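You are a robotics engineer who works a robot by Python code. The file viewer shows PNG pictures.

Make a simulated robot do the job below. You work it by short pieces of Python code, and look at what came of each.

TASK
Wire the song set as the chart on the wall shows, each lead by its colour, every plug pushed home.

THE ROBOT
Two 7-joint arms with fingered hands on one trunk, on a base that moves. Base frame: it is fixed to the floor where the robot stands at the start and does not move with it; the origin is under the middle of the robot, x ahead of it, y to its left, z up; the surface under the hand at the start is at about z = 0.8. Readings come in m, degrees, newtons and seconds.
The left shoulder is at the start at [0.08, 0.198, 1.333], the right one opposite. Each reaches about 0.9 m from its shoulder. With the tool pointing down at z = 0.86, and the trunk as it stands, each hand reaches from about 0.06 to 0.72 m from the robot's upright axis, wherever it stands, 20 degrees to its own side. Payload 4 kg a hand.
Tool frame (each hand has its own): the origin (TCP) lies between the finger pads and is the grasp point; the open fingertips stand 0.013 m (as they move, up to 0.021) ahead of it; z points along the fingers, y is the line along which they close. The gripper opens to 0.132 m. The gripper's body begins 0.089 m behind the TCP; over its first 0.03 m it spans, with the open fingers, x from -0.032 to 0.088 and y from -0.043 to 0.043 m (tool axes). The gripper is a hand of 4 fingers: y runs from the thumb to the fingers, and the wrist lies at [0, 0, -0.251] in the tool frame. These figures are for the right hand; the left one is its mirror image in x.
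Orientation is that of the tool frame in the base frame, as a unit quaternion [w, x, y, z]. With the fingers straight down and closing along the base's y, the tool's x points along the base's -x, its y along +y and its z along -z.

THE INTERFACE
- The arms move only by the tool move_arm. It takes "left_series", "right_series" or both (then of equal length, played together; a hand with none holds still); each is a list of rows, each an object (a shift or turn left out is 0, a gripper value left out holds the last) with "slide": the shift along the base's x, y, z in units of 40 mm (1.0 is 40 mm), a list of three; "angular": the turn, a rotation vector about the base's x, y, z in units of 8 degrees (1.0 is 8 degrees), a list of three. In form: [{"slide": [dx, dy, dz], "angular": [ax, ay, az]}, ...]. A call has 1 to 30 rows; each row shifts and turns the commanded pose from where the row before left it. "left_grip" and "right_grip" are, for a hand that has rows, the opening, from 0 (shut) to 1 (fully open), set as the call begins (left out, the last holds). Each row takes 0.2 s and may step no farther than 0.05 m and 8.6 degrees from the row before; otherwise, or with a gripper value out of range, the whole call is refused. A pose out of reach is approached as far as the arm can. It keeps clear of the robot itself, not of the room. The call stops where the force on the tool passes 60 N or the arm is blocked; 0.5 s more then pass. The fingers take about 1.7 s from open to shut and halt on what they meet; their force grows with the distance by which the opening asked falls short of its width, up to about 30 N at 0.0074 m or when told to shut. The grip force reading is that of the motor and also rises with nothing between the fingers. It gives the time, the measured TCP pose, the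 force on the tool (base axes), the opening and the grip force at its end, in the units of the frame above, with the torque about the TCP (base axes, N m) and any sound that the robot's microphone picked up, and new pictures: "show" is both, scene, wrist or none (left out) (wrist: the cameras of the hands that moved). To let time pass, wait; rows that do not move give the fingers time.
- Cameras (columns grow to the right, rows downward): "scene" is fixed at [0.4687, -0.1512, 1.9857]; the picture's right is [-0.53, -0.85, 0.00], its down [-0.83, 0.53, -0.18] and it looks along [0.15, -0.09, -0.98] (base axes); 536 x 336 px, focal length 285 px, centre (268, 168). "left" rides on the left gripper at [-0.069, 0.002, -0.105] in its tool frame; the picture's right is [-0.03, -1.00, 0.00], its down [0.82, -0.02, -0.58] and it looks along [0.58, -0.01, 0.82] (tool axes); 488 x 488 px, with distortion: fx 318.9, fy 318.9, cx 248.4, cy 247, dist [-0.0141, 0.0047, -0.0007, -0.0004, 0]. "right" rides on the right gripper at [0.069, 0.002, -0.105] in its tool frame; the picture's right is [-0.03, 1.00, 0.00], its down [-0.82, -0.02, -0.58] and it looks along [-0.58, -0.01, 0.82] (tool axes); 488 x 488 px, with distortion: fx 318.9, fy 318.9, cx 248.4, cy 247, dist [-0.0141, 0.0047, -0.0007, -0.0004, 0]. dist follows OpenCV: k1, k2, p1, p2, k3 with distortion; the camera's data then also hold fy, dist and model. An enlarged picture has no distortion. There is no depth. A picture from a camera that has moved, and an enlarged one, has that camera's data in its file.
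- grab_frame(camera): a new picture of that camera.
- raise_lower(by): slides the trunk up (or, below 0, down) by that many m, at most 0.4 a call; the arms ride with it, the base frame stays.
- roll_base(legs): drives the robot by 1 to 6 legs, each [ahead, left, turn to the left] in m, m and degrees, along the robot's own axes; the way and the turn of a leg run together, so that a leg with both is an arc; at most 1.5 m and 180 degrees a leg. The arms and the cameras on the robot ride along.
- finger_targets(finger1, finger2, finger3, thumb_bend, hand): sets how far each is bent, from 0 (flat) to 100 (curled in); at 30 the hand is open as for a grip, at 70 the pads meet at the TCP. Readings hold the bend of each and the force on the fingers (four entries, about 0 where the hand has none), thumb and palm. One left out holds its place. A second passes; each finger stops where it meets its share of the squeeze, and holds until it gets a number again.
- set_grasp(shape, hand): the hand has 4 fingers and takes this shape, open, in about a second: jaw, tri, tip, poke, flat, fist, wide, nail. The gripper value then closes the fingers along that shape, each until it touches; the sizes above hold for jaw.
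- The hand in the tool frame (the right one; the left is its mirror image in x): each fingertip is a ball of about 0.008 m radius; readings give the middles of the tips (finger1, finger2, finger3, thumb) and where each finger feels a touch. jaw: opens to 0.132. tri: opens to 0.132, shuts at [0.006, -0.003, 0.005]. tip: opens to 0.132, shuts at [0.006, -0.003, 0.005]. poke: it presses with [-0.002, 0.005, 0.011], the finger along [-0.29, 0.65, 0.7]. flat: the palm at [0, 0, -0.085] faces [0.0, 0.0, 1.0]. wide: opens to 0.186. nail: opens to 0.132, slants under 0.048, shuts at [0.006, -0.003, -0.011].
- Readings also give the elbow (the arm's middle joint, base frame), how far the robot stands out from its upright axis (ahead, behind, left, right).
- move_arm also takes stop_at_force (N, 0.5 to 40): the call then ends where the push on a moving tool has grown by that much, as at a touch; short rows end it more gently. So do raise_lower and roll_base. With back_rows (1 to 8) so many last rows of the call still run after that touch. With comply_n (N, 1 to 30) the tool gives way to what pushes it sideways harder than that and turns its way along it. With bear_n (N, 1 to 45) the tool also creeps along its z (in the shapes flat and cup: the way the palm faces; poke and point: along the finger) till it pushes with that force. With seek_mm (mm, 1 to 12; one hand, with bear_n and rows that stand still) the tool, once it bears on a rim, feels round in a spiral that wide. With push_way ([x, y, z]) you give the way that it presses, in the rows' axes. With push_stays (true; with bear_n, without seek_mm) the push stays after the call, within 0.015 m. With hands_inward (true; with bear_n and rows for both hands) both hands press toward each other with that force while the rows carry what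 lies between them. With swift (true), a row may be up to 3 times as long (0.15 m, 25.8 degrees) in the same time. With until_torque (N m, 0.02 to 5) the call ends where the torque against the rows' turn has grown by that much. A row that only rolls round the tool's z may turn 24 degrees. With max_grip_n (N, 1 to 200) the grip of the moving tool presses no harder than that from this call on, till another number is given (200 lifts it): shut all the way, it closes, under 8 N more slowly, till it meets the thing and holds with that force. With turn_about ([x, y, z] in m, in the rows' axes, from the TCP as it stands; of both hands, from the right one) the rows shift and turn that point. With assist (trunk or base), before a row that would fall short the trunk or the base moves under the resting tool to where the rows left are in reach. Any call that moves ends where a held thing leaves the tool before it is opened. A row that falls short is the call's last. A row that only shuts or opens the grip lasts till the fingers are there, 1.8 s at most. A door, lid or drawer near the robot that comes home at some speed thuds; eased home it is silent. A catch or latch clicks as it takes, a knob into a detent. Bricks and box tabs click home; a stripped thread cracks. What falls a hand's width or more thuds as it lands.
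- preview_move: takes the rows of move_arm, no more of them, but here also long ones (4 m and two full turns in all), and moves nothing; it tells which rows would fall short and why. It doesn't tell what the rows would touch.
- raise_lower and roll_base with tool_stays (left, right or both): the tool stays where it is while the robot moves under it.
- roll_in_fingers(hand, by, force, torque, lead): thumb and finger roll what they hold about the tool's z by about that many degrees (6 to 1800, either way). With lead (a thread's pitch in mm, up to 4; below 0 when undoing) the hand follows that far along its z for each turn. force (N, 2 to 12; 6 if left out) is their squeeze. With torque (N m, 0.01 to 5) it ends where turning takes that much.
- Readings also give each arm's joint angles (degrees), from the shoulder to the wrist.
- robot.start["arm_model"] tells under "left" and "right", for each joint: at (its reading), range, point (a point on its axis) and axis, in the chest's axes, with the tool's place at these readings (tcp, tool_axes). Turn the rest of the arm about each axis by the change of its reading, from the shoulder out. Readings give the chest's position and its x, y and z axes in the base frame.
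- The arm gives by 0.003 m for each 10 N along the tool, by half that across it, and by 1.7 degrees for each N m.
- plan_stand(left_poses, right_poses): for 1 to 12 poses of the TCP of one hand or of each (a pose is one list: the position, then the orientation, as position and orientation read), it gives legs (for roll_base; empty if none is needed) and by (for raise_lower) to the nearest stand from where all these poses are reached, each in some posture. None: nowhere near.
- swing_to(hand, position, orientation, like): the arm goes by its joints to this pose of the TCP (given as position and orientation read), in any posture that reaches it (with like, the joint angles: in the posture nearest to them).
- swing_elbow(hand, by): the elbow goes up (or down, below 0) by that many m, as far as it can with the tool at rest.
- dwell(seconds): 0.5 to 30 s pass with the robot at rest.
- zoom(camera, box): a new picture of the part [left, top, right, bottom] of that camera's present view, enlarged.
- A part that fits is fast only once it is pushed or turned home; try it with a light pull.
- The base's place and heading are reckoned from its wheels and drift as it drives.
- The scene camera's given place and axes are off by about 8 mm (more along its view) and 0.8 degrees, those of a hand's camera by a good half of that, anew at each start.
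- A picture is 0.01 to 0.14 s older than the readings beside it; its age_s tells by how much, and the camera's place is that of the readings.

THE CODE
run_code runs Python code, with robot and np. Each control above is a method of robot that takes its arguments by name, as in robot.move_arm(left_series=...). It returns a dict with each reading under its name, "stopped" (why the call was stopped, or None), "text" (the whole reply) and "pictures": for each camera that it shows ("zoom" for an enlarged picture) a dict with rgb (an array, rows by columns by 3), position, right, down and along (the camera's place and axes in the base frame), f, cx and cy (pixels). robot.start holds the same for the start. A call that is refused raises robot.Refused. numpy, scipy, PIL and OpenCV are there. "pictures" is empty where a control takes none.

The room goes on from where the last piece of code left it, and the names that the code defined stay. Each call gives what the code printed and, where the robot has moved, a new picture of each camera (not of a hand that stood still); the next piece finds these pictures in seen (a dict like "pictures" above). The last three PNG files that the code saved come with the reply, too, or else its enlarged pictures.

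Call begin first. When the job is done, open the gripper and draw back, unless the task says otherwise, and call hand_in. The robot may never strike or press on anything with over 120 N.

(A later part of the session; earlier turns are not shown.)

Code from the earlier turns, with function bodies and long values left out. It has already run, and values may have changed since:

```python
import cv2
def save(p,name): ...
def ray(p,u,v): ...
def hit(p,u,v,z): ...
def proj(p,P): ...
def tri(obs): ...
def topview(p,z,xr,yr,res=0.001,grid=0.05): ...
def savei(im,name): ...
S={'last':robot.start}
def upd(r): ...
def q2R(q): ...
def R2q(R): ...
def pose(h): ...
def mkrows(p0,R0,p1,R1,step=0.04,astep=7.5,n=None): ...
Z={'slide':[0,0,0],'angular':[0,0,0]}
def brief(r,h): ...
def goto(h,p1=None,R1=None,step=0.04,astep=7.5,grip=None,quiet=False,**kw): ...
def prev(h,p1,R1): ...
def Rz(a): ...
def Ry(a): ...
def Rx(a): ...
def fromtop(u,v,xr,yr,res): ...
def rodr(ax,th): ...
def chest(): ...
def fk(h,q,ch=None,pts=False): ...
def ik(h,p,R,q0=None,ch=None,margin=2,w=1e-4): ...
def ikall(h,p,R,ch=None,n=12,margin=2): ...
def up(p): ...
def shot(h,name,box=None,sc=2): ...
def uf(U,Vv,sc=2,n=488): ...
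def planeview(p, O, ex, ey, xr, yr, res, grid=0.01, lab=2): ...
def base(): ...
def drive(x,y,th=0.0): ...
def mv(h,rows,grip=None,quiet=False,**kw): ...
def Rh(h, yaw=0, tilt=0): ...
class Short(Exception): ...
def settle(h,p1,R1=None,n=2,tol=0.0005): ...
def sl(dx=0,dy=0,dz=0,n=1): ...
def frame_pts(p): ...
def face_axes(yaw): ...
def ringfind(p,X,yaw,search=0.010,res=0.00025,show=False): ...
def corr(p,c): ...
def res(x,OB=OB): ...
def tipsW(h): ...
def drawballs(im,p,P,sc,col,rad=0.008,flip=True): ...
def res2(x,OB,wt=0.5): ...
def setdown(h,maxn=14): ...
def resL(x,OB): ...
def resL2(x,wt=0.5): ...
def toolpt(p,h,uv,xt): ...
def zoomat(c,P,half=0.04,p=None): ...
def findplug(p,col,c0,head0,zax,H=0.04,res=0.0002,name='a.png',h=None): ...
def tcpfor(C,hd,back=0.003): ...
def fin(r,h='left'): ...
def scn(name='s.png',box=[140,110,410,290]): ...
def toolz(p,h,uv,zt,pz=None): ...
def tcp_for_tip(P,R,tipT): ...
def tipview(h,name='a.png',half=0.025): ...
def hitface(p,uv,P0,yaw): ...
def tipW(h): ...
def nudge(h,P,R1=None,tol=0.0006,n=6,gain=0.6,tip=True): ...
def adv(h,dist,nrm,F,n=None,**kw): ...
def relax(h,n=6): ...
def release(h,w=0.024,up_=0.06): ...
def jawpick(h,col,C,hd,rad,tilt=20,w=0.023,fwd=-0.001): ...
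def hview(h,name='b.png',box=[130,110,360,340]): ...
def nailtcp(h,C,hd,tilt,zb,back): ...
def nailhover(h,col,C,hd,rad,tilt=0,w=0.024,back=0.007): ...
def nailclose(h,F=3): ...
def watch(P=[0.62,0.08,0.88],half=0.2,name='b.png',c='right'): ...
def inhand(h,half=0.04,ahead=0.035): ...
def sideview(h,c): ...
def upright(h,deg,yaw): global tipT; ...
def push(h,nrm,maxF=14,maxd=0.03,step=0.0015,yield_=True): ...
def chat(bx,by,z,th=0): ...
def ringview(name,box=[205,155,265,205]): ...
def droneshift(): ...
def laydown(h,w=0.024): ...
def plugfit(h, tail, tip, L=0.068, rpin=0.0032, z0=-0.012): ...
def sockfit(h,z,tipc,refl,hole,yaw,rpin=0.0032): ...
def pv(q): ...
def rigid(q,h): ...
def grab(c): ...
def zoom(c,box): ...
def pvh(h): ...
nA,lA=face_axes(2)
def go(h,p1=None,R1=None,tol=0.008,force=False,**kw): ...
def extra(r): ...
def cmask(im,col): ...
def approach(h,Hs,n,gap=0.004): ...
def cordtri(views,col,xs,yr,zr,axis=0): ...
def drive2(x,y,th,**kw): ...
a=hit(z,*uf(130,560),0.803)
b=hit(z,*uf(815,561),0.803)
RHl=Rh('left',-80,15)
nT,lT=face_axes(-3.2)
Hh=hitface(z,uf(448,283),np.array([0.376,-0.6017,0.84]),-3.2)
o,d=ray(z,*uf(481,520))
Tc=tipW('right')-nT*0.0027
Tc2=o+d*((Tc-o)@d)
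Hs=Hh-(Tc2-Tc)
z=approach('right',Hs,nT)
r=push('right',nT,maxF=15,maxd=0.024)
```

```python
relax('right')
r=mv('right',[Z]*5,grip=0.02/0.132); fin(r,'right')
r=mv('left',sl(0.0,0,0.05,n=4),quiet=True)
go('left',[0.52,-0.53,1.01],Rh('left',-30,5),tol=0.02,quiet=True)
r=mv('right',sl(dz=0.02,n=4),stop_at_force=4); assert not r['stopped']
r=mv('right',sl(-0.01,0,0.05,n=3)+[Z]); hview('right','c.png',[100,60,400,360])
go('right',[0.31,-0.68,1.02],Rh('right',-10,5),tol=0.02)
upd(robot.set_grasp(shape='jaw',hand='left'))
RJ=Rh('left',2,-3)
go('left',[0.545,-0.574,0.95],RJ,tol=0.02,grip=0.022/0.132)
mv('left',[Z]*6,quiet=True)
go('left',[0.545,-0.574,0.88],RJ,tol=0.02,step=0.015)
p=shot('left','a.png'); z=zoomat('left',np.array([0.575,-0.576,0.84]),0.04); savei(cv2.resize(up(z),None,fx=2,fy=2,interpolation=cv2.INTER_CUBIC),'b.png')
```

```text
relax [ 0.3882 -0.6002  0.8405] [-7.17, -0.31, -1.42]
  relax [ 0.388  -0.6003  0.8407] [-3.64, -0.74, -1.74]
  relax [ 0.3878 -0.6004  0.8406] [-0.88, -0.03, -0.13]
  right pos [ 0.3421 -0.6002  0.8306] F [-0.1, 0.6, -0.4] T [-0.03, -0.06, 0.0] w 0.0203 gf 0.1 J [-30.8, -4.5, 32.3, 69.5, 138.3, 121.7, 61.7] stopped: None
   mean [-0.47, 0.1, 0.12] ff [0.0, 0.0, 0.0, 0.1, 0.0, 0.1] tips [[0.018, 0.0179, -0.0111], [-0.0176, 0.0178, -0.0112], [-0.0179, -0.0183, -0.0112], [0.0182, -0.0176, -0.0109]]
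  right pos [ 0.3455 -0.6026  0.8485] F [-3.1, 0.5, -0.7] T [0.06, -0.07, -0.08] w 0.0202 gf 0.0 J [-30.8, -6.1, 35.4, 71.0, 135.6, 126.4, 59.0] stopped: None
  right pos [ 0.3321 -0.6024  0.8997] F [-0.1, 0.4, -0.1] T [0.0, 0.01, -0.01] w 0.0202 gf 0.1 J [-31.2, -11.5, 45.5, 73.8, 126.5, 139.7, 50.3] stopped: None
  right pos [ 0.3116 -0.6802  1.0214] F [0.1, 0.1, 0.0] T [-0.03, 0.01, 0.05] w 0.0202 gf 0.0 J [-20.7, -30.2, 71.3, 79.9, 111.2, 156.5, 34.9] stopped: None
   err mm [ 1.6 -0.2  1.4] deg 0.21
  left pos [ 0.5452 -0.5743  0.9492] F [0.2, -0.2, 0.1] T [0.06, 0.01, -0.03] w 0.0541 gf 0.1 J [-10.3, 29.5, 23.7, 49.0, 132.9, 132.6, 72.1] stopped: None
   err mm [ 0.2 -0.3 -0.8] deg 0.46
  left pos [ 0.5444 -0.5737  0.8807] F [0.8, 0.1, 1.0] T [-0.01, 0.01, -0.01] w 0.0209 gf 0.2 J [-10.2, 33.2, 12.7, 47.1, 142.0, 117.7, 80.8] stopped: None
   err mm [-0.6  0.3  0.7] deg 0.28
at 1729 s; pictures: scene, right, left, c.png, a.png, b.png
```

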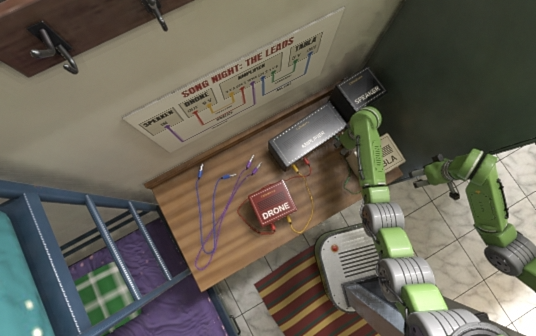

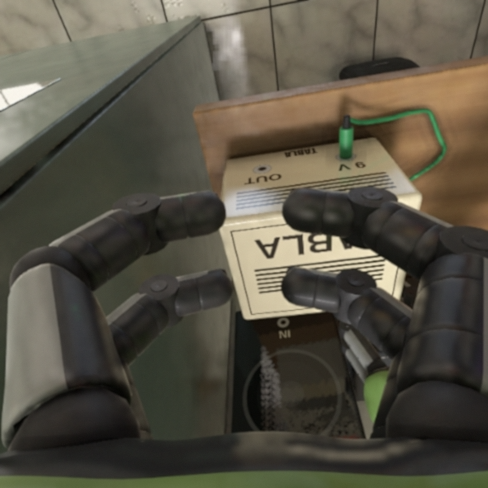

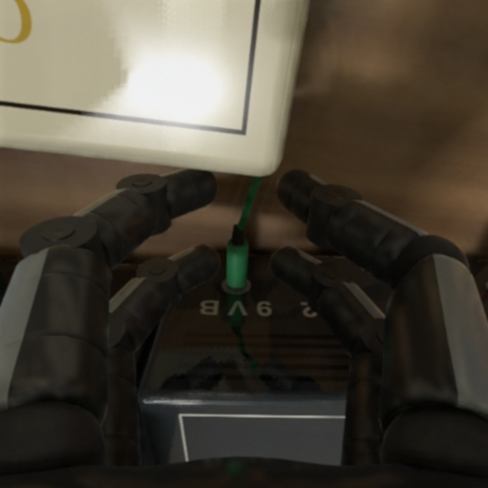

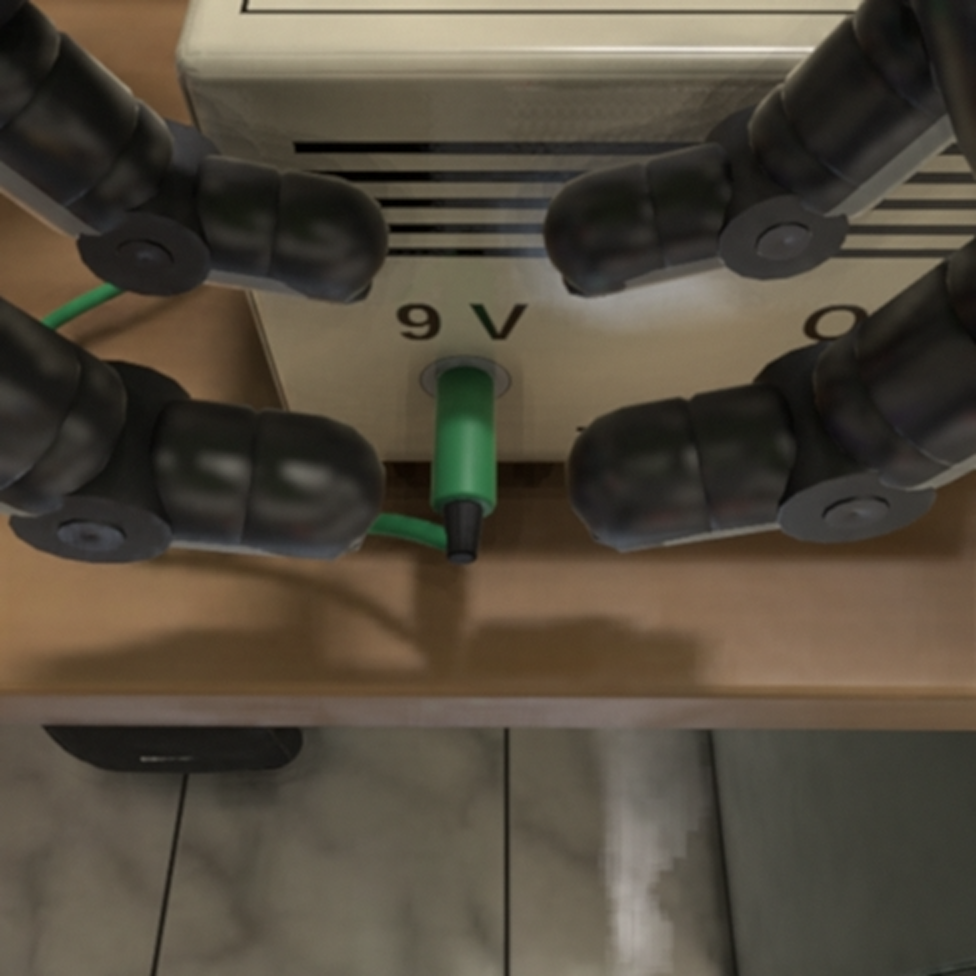

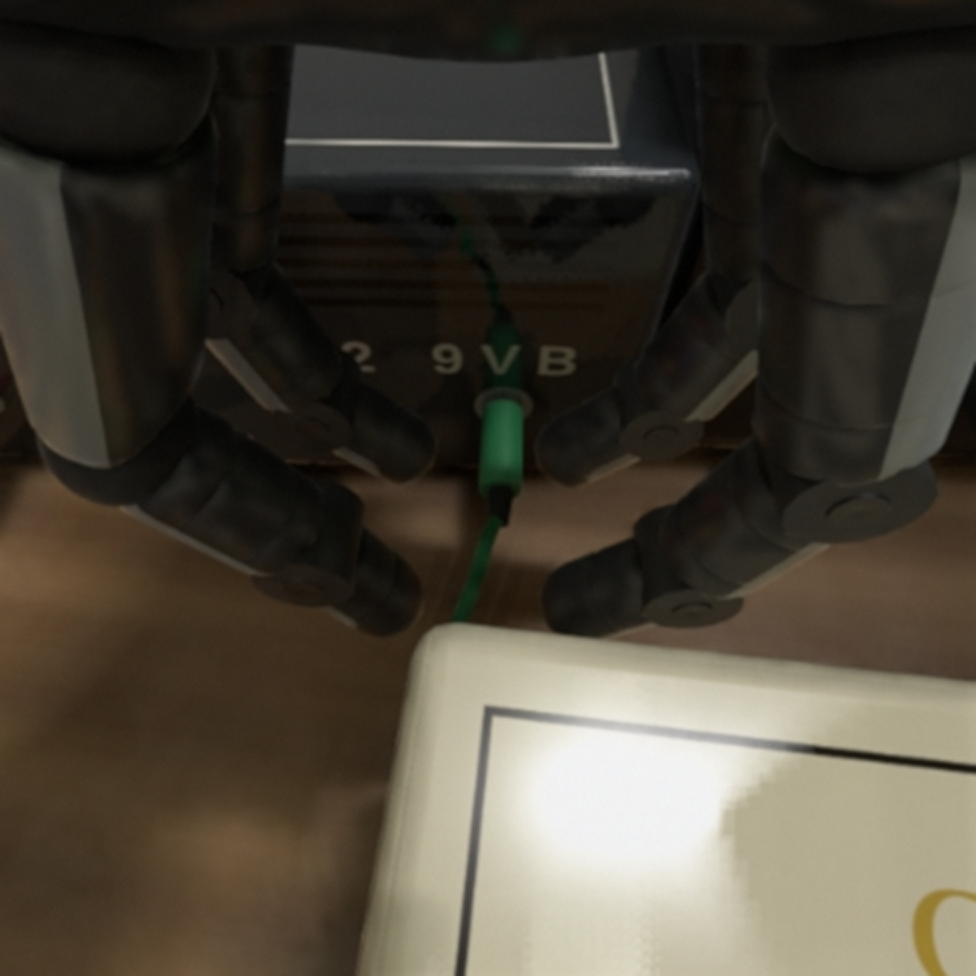

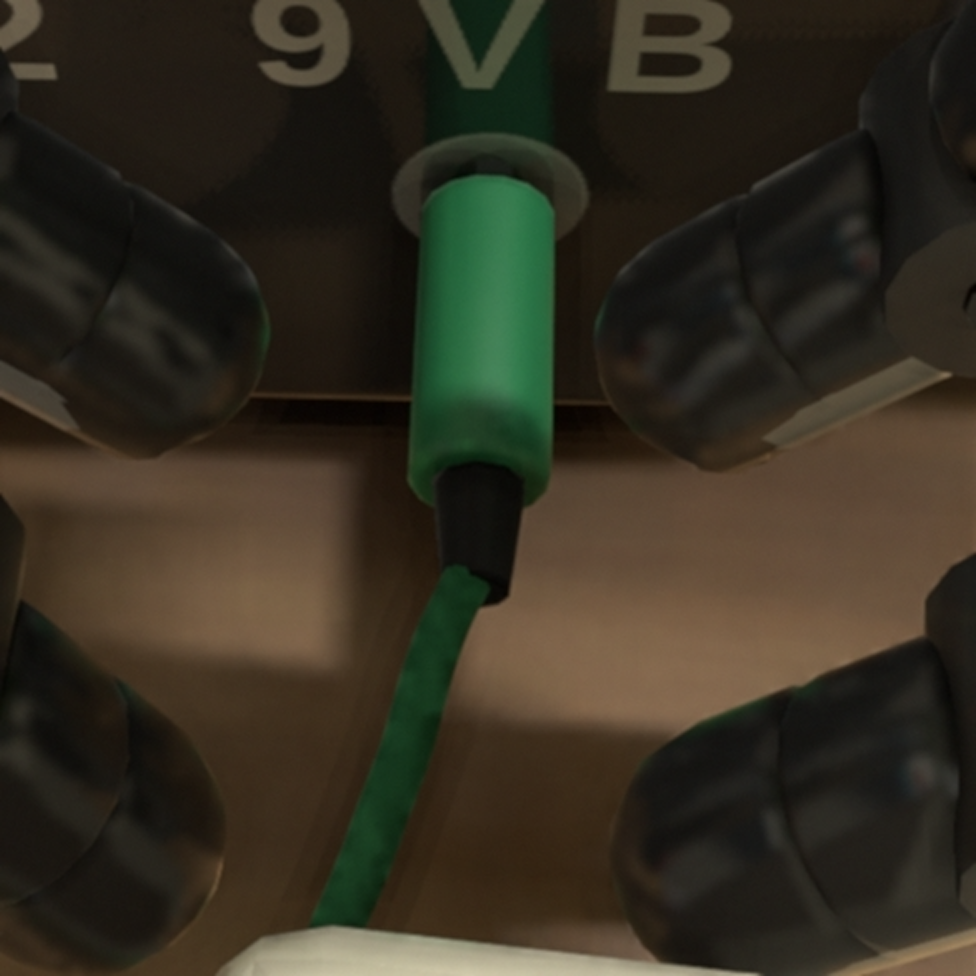

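```python
a=hit(z,*uf(480,478),0.8405); b=hit(z,*uf(490,192),0.8405); print(a,b)
G=a+nA*0.008; T=G-RJ.apply([0.018,-0.001,0.005]); print(T)
d=T-pose('left')[0]
r=mv('left',sl(d[0],d[1],0,n=2)+sl(0,0,d[2],n=8)+[Z]*2,stop_at_force=3); assert not r['stopped']
hview('left','a.png',[150,170,350,370])
r=mv('left',[Z]*8,grip=0,max_grip_n=8); fin(r)
r=mv('left',[Z]*4,grip=0,max_grip_n=200); fin(r)
tipT=np.array([0.047,0,0.005]); relax('left')
r=push('left',nA,maxF=15,maxd=0.014,step=0.001)
hview('left','b.png',[150,170,350,370])
```

```text
[ 0.57515801 -0.57578765  0.8405    ] [ 0.60492502 -0.57543916  0.8405    ]
[ 0.56548518 -0.57712604  0.84643519]
  left pos [ 0.5646 -0.5771  0.8448] F [-1.3, 0.4, 0.3] T [-0.04, -0.03, -0.03] w 0.0209 gf 0.0 J [-9.6, 45.9, 1.0, 34.5, 150.2, 101.3, 88.0] stopped: None
  left pos [ 0.5648 -0.578   0.8464] F [0.8, -0.5, 0.9] T [-0.04, 0.05, -0.04] w 0.0001 gf 8.7 J [-9.5, 45.5, 1.4, 34.9, 150.0, 101.7, 87.8] stopped: None
   mean [-0.19, 0.07, 0.18] ff [0.1, 8.8, 7.5, 0.0, 0.0, 0.0] tips [[-0.018, 0.0083, 0.0058], [0.0182, 0.0113, 0.0062], [0.0169, -0.0118, 0.0054], [-0.018, -0.0048, 0.0054]]
  left pos [ 0.5649 -0.5778  0.8466] F [1.4, -0.1, -0.6] T [0.02, -0.02, -0.03] w 0.0001 gf 30.1 J [-9.5, 45.4, 1.4, 35.0, 150.0, 101.7, 87.8] stopped: None
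   mean [0.67, -0.06, -0.03] ff [0.0, 29.0, 27.7, 0.0, 0.1, 0.0] tips [[-0.0178, 0.0059, 0.0049], [0.018, 0.0106, 0.0047], [0.0188, -0.0091, 0.0042], [-0.0184, -0.0014, 0.004]]
  d 0.1 lat -0.0 z -0.4 [-0.64, 0.6, -0.06] other [-0.5, -0.2, 0.0]
  d 0.4 lat -0.3 z -0.7 [-3.3, 1.25, 0.49] other [0.2, -0.6, 0.3]
  d -0.1 lat 1.2 z 0.1 [-5.1, 0.92, 0.36] other [-0.1, -0.3, 0.0]
  d 1.5 lat 0.1 z -1.7 [-6.4, 1.58, 0.51] other [-0.5, 0.0, -0.2]
  d 2.9 lat 0.4 z -0.6 [-5.88, 1.42, 0.37] other [0.1, 0.4, -0.1]
  d 3.2 lat 0.4 z -1.0 [-6.85, 1.74, 0.97] other [0.3, 0.2, 0.0]
  d 3.4 lat 0.4 z -1.1 [-8.99, 0.77, 1.45] other [-0.9, 0.3, 0.3]
  d 3.4 lat 0.4 z -1.0 [-9.34, 0.63, 1.82] other [-0.6, 0.7, 0.3]
  d 3.4 lat -0.9 z -1.2 [-12.21, 1.17, 1.95] other [0.3, 0.1, 0.1]
  d 3.7 lat -0.3 z -1.0 [-13.65, 0.0, 2.09] other [-0.2, -1.0, -0.9]
  d 3.7 lat -0.3 z -1.0 [-15.78, -0.04, 1.62] other [0.7, -0.2, -0.4]
at 1744 s; pictures: scene, left, a.png, b.png
```

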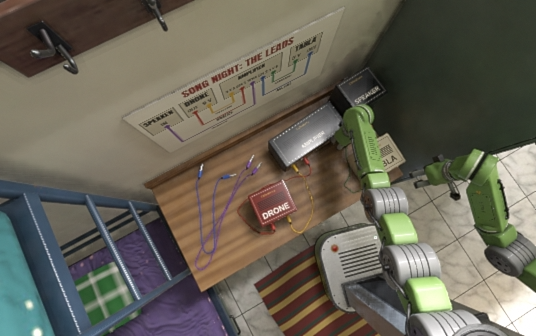

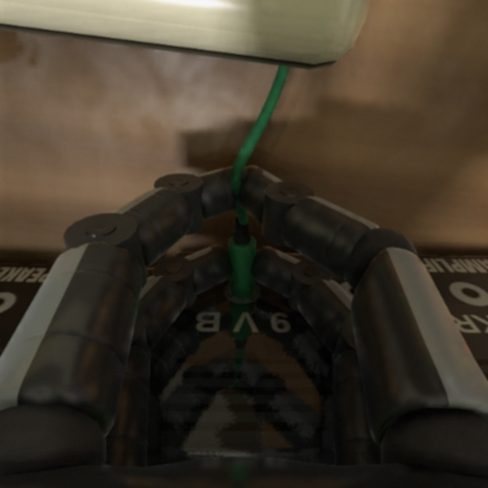

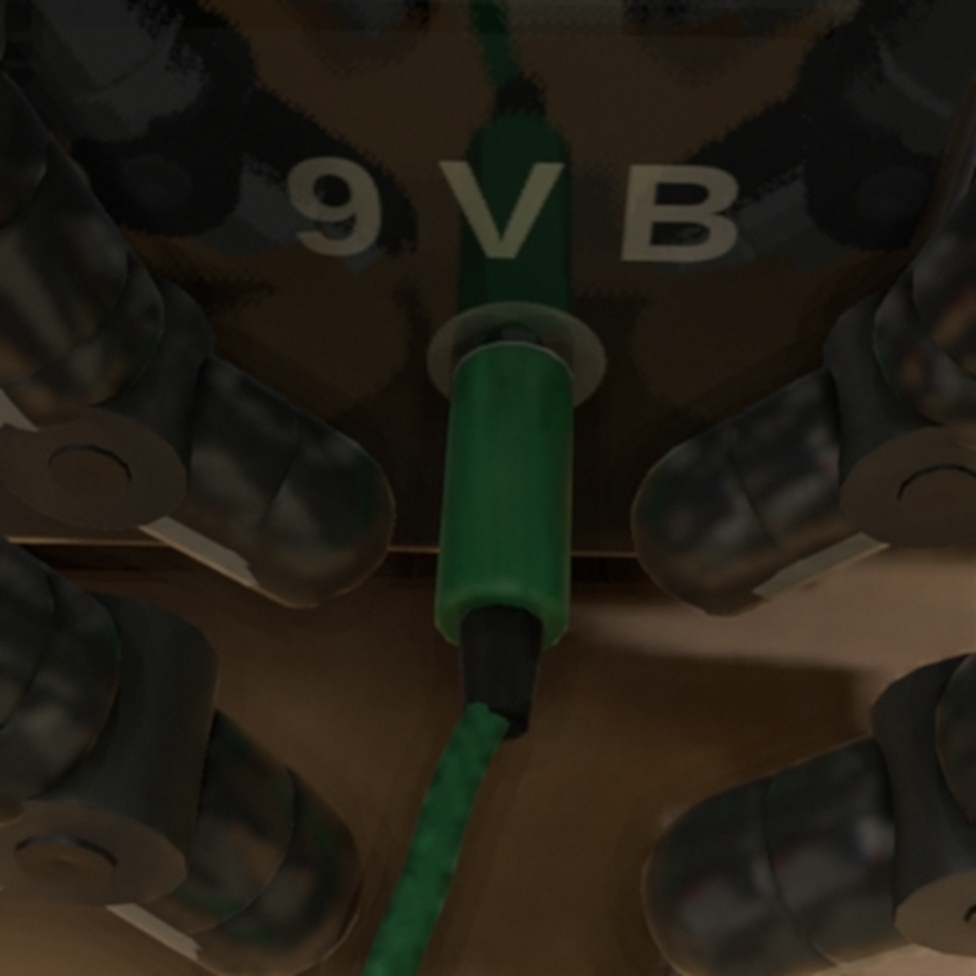

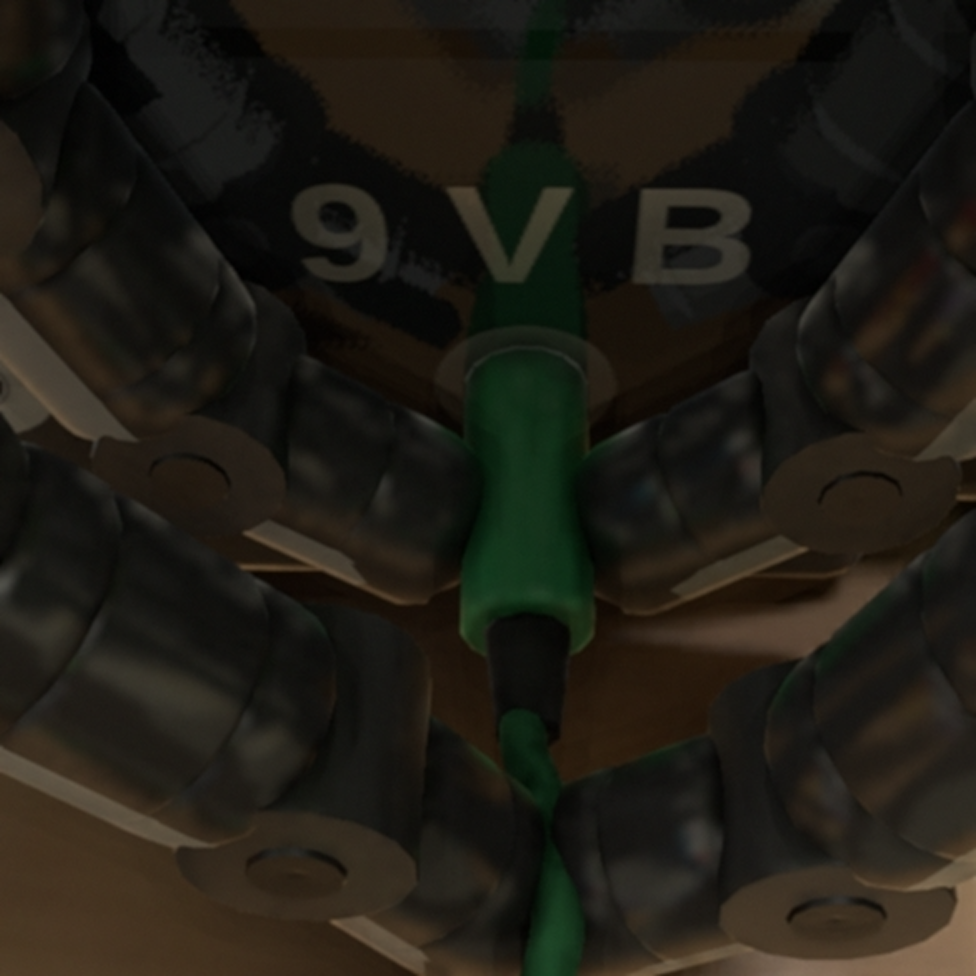

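```python
relax('left')
r=mv('left',[Z]*6,grip=0.024/0.132); fin(r)
r=mv('left',sl(dz=0.035,n=5),stop_at_force=4); assert not r['stopped']
z=zoomat('left',np.array([0.585,-0.576,0.84]),0.035); savei(cv2.resize(up(z),None,fx=2,fy=2,interpolation=cv2.INTER_CUBIC),'c.png')
r=mv('left',sl(dz=0.10,n=4),quiet=True)
go('left',[0.49,-0.33,1.04],Rh('left',-25,12),tol=0.02,quiet=True)
go('right',[0.31,-0.70,1.08],Rh('right',-18,15),tol=0.02,quiet=True)
upd(robot.set_grasp(shape='nail',hand='left'))
r=upd(robot.roll_base(legs=[[0,0,18.0]])); print(r['robot x, y, heading'])
r=drive2(0.09,-0.31,0)
r=upd(robot.raise_lower(by=-0.035)); print(r['chest position'],r['left_position'],r['right_position'])
go('left',[0.68,-0.06,0.97],Rh('left',-95,0),tol=0.02,grip=0.024/0.132)
mv('left',[Z]*5,quiet=True)
p=grab('left'); savei(topview(p,0.807,(0.60,0.80),(-0.26,0.0),0.0003,0.02),'a.png'); scn('b.png',[160,140,300,290])
```

```text
relax [ 0.6138 -0.5754  0.8372] [-8.39, -0.02, -0.08]
  relax [ 0.6135 -0.5755  0.8377] [-4.48, -0.68, -1.5]
  relax [ 0.6133 -0.5756  0.8379] [-2.64, -0.57, -1.62]
  relax [ 0.6148 -0.5755  0.8395] [-0.37, -1.05, 0.48]
  left pos [ 0.5682 -0.5761  0.8472] F [-0.5, -0.2, -0.1] T [0.03, 0.0, 0.0] w 0.0259 gf 0.1 J [-9.5, 46.4, 0.8, 34.7, 149.6, 102.0, 87.3] stopped: None
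   mean [0.14, -0.22, -0.49] ff [0.1, 0.0, 0.0, 0.0, 0.0, 0.0] tips [[-0.0181, 0.0195, 0.0048], [0.0178, 0.0201, 0.0049], [0.0185, -0.0198, 0.0048], [-0.0178, -0.0214, 0.0048]]
  left pos [ 0.5662 -0.577   0.8818] F [-1.1, -0.8, 0.7] T [0.04, -0.02, 0.03] w 0.0259 gf 0.1 J [-9.5, 41.2, 7.6, 40.8, 144.3, 112.7, 82.3] stopped: None
[-0.0607, -0.4784, 0.6]
base [0.0886, -0.3103, 0.2] None [0.5639, -0.0016, 1.0404] [0.5075, -0.4117, 1.0807]
[0.0883, -0.3126, 1.3609] [0.5662, 0.0012, 1.006] [0.5061, -0.4097, 1.0452]
  left pos [ 0.6794 -0.0621  0.9681] F [0.2, 0.8, 0.8] T [-0.01, 0.01, 0.01] w 0.0232 gf 0.0 J [6.1, 14.1, 54.8, 37.2, 129.6, 135.0, -61.7] stopped: None
   err mm [-0.6 -2.1 -1.9] deg 0.31
at 1765 s; pictures: scene, right, left, c.png, a.png, b.png
```

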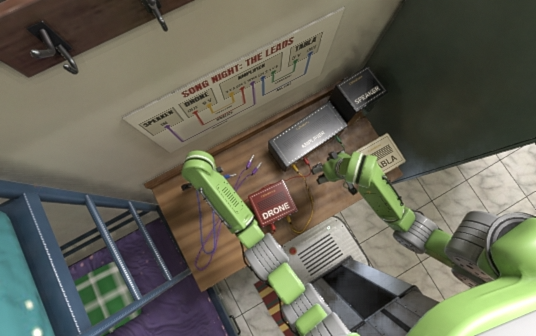

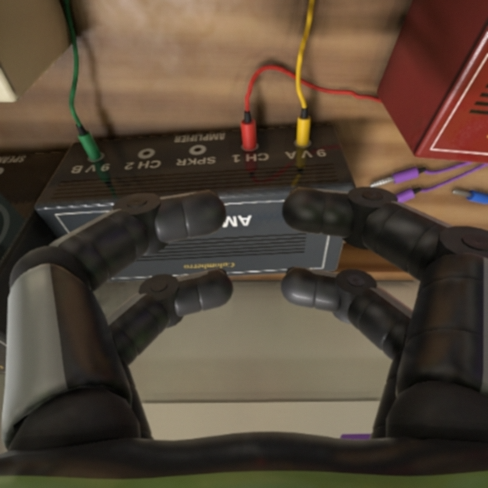

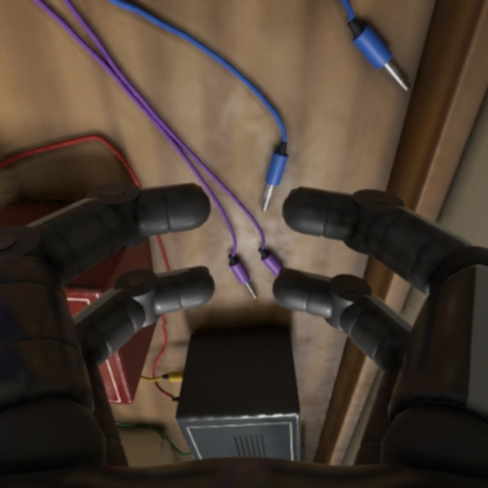

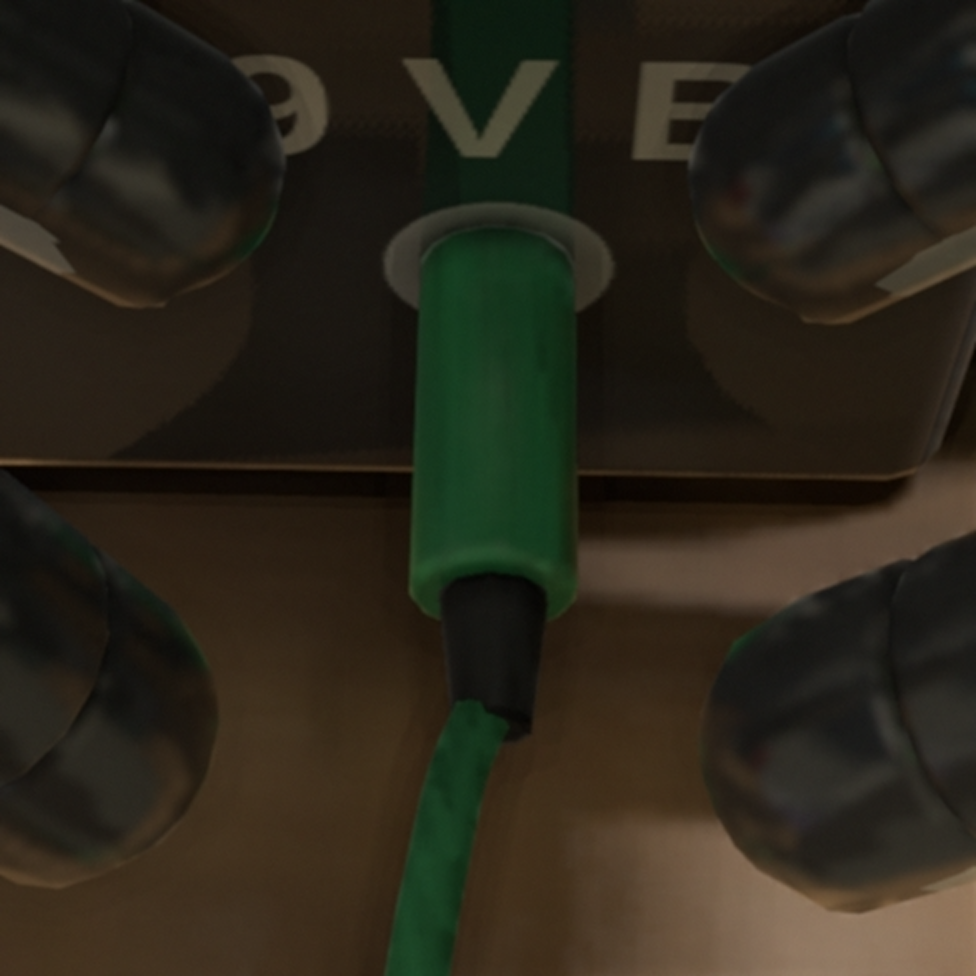

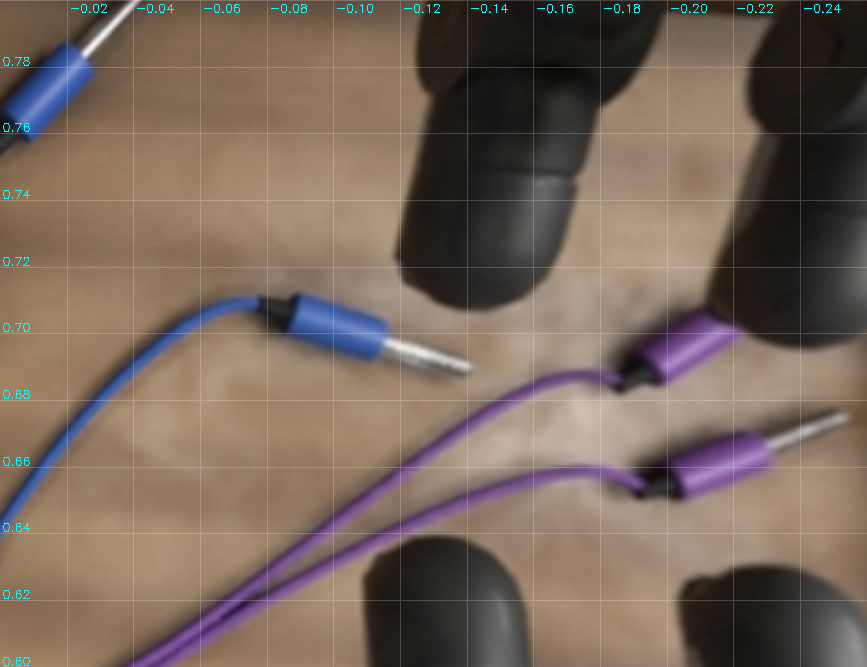

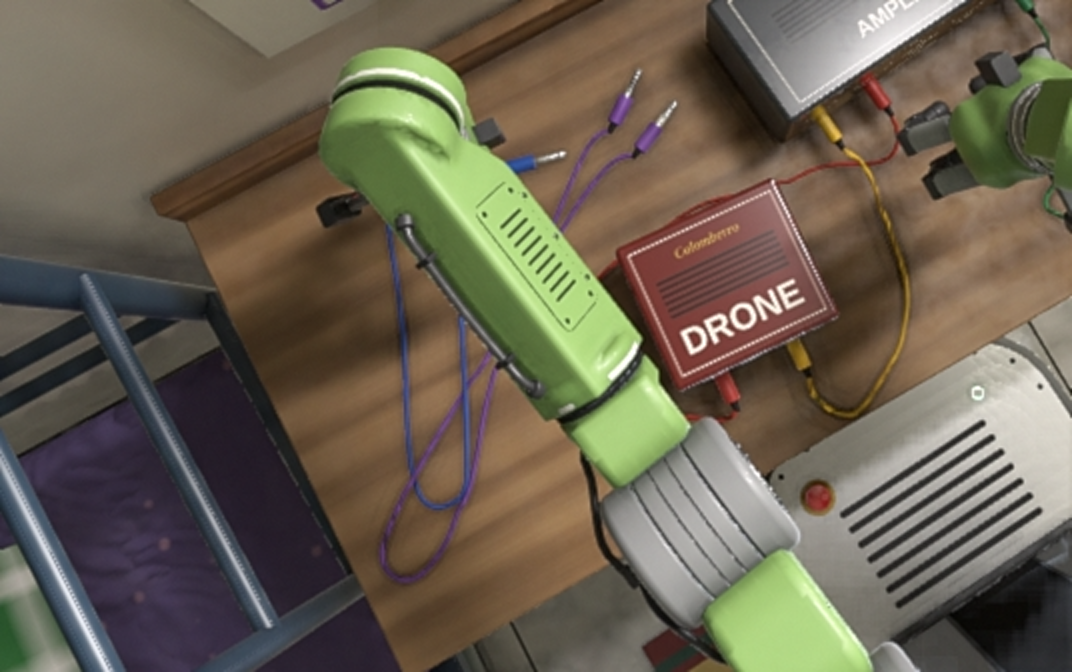

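```python
C,hd=nailhover('left','blue',np.array([0.702,-0.101,0.808]),-107,0.0067,0,0.024,0.007)
nailclose('left',3)
z=inhand('left')
```

```text
plug centre [ 0.7013 -0.104   0.8077] heading -107.2 len 29.8 width 13.2
  nudged [ 0.7089 -0.0793  0.8139] err [ 0.2  0.9 -0.1] ang 0.28 n 2 F [-0.6, 1.3, -0.1]
   !! stopped in row 10 (left hand): the force on the tool changed by as much as was asked; the commanded pose now lies on the row's line, as far along as the tool got
  left pos [ 0.7095 -0.0781  0.797 ] F [-0.6, 0.5, 4.1] T [0.0, -0.02, 0.01] w 0.0243 gf 0.1 J [3.8, 35.2, 15.3, 28.2, 151.8, 93.9, -49.1] stopped: None
   mean [-0.5, -0.08, 3.13] ff [0.5, 1.4, 0.4, 0.0, 0.0, 0.0] tips [[-0.0178, 0.0196, -0.0116], [0.0177, 0.0198, -0.0111], [0.0182, -0.0197, -0.0102], [-0.0173, -0.02, -0.0108]]
   mean [-0.16, 0.36, 2.98] ff [2.7, 4.1, 3.7, 0.0, 1.5, 0.0] tips [[-0.0183, 0.0072, -0.0094], [0.0175, 0.013, -0.0112], [0.0181, -0.013, -0.0114], [-0.0179, -0.0091, -0.0112]]
  left pos [ 0.7096 -0.0783  0.7969] F [0.1, -0.5, 2.4] T [0.03, 0.01, -0.01] w 0.002 gf 29.7 J [3.8, 35.1, 15.4, 28.3, 151.7, 93.9, -49.0] stopped: None
   mean [-0.05, 0.27, 2.41] ff [0.9, 24.8, 24.0, 0.0, 1.8, 0.0] tips [[-0.0178, 0.0056, -0.011], [0.0181, 0.0113, -0.0123], [0.018, -0.0113, -0.0122], [-0.0175, -0.0077, -0.0109]]
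  left pos [ 0.7073 -0.0786  0.811 ] F [0.2, -0.1, -0.5] T [0.01, -0.03, -0.03] w 0.002 gf 30.1 J [3.9, 32.3, 19.4, 30.2, 150.0, 98.1, -50.9] stopped: None
   mean [-0.31, -0.3, 0.51] ff [0.1, 25.0, 23.9, 0.1, 0.0, 0.1] tips [[-0.0178, 0.0056, -0.011], [0.0181, 0.0113, -0.0123], [0.018, -0.0113, -0.0122], [-0.0175, -0.0077, -0.0109]]
at 1781 s; pictures: scene, left, a.png, b.png
```

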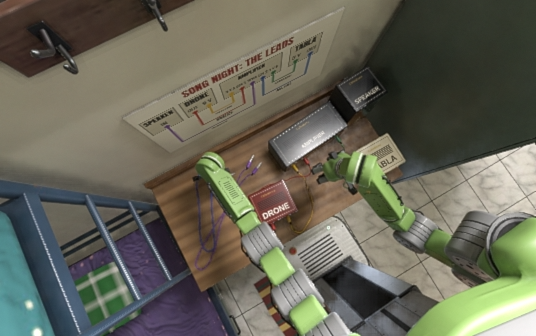

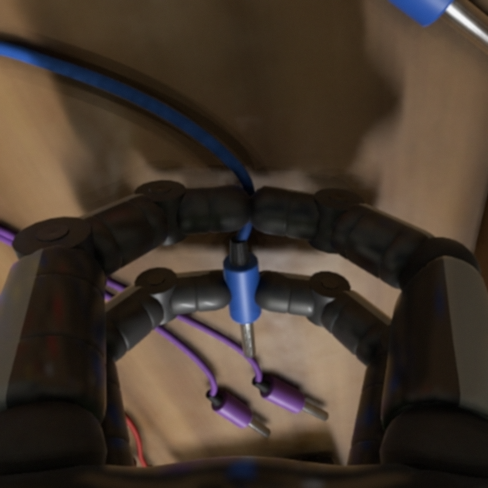

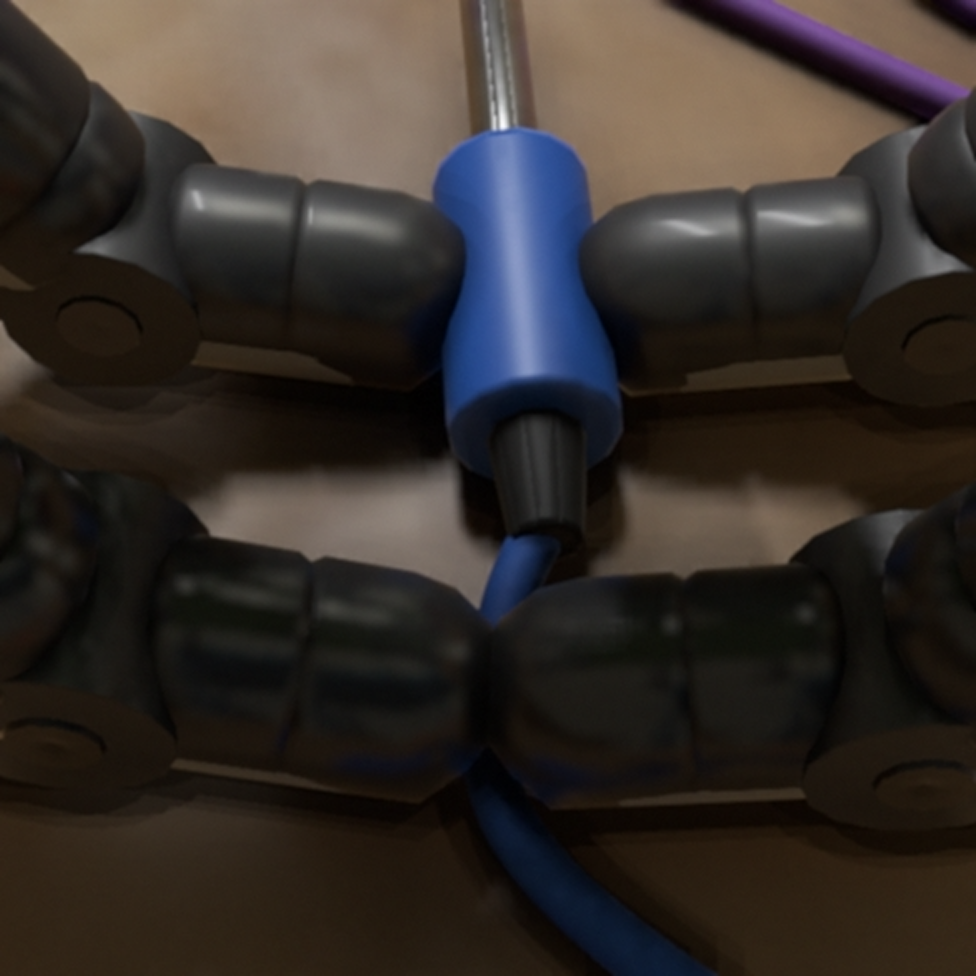

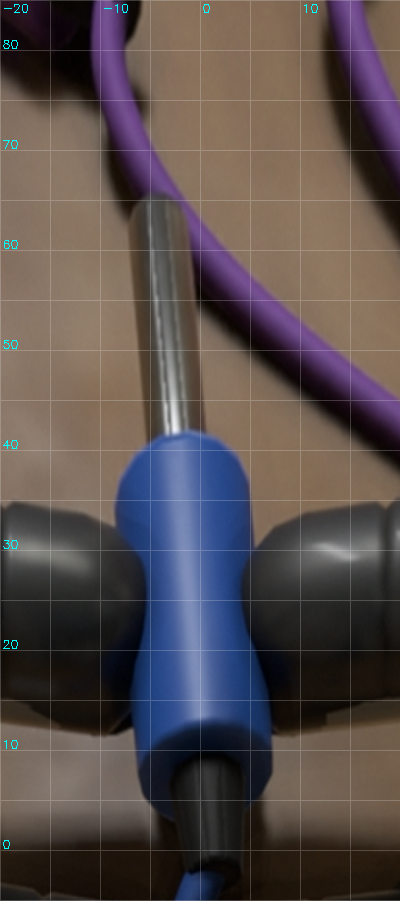

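```python
go('left',[0.69,-0.05,0.92],Rh('left',-70,0),step=0.015,quiet=True,tol=0.015)
go('left',[0.62,0.0,1.04],Rh('left',-20,10),step=0.015,quiet=True,tol=0.015)
r=upd(robot.raise_lower(by=0.065)); print(r['chest position'],r['left_position'],r['right_position'])
r=drive2(0.0,-0.29,0); fin(r)
scn('a.png',[160,140,300,290])
q=np.array(S['last']['left_joint angles'])
for T,R in [([0.48,0.07,1.16],Rh('left',10,25)),([0.46,0.08,1.27],Rh('left',20,42)),([0.46,0.08,1.38],Rh('left',20,58)),([0.46,0.08,1.48],Rh('left',20,70)),([0.48,0.08,1.58],Rh('left',20,80)),([0.55,0.0,1.68],Rh('left',10,88))]:
    q,e,a=ik('left',np.array(T),R,q0=q); print(T,round(e*1000,1),round(a,1),q.round(0).tolist())
```

```text
[0.0887, -0.3115, 1.4283] [0.6225, 0.0009, 1.0993] [0.5061, -0.4104, 1.1054]
base [-0.0034, -0.2908, 0.2] None [0.5275, 0.0222, 1.1034] [0.4132, -0.3895, 1.1092]
   mean None ff [0.0, 25.8, 24.4, 0.1, 0.0, 0.0] tips [[-0.0178, 0.0056, -0.011], [0.0181, 0.0113, -0.0123], [0.0179, -0.0114, -0.0128], [-0.0175, -0.0077, -0.0109]]
[0.48, 0.07, 1.16] 0.0 0.0 [26.0, -16.0, 65.0, 89.0, 125.0, 151.0, 16.0]
[0.46, 0.08, 1.27] 0.0 0.0 [27.0, -18.0, 70.0, 105.0, 121.0, 152.0, 23.0]
[0.46, 0.08, 1.38] 0.0 0.0 [28.0, -11.0, 73.0, 110.0, 125.0, 151.0, 25.0]
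[0.46, 0.08, 1.48] 0.0 0.0 [29.0, 1.0, 76.0, 106.0, 127.0, 151.0, 28.0]
[0.48, 0.08, 1.58] 0.0 0.0 [27.0, 20.0, 74.0, 97.0, 129.0, 145.0, 33.0]
[0.55, 0.0, 1.68] 0.0 0.0 [12.0, 40.0, 66.0, 85.0, 135.0, 130.0, 43.0]
at 1790 s; pictures: scene, right, left, a.png
```

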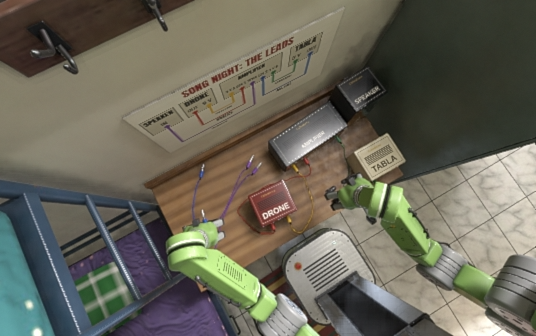

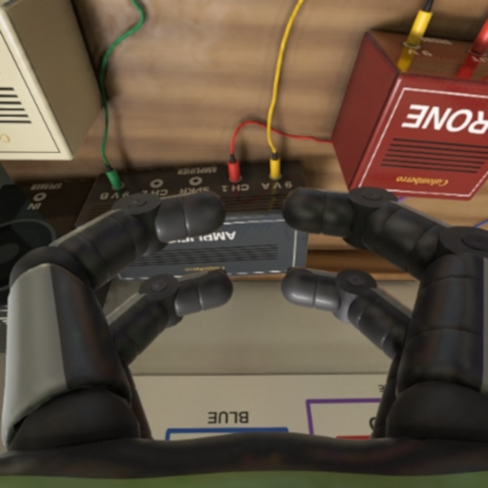

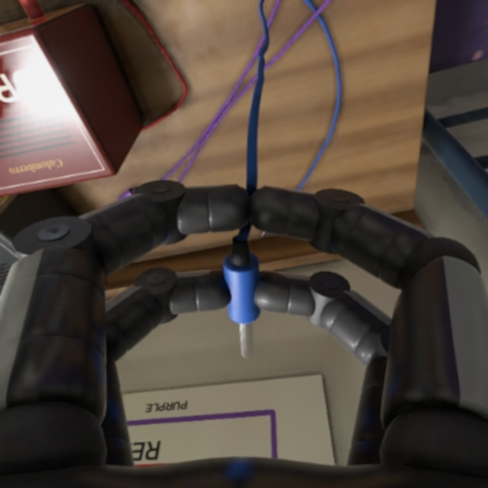

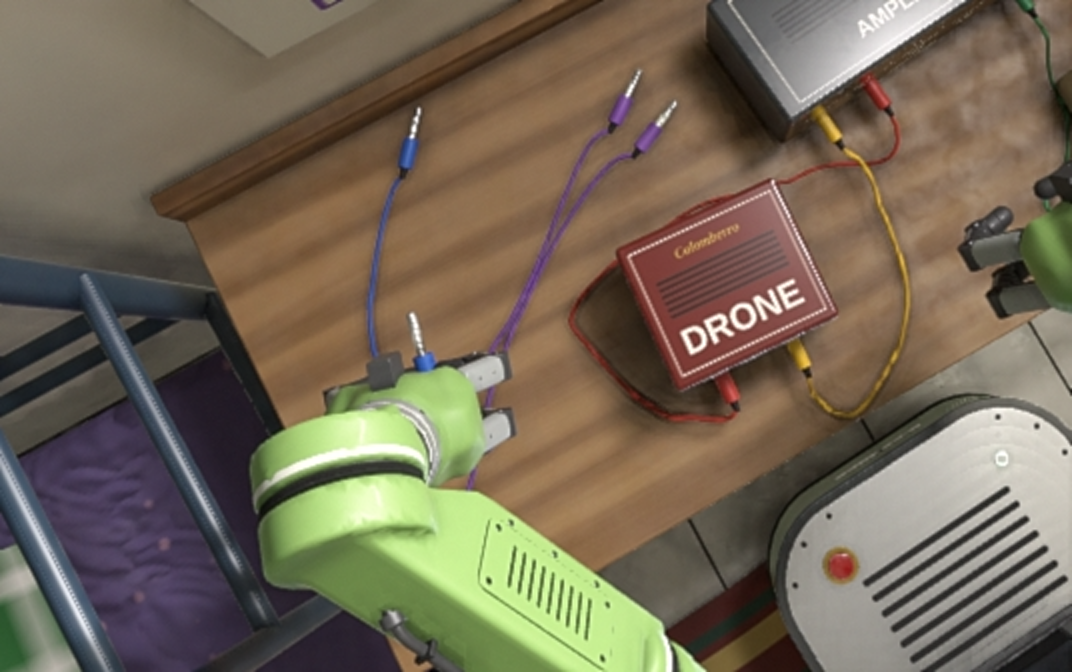

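```python
go('right',[0.40,-0.28,1.03],Rh('right',75,25),tol=0.02,grip=1,quiet=True)
mv('right',[Z]*3,quiet=True)
watch([0.52,0.10,0.88],0.17,'a.png','right')
go('left',[0.48,0.07,1.16],Rh('left',10,25),step=0.015,tol=0.02,quiet=True)
go('left',[0.46,0.08,1.27],Rh('left',20,42),step=0.015,tol=0.02)
watch([0.52,0.10,0.88],0.17,'b.png','right'); scn('c.png',[140,140,280,290])
```

```text
left pos [0.4602 0.0801 1.2699] F [-0.1, 1.6, -0.4] T [0.0, -0.03, 0.03] w 0.0016 gf 29.9 J [27.7, -22.0, 72.5, 104.5, 124.1, 149.5, 25.1] stopped: None
   err mm [ 0.2  0.1 -0.1] deg 0.25
at 1798 s; pictures: scene, right, left, a.png, b.png, c.png
```

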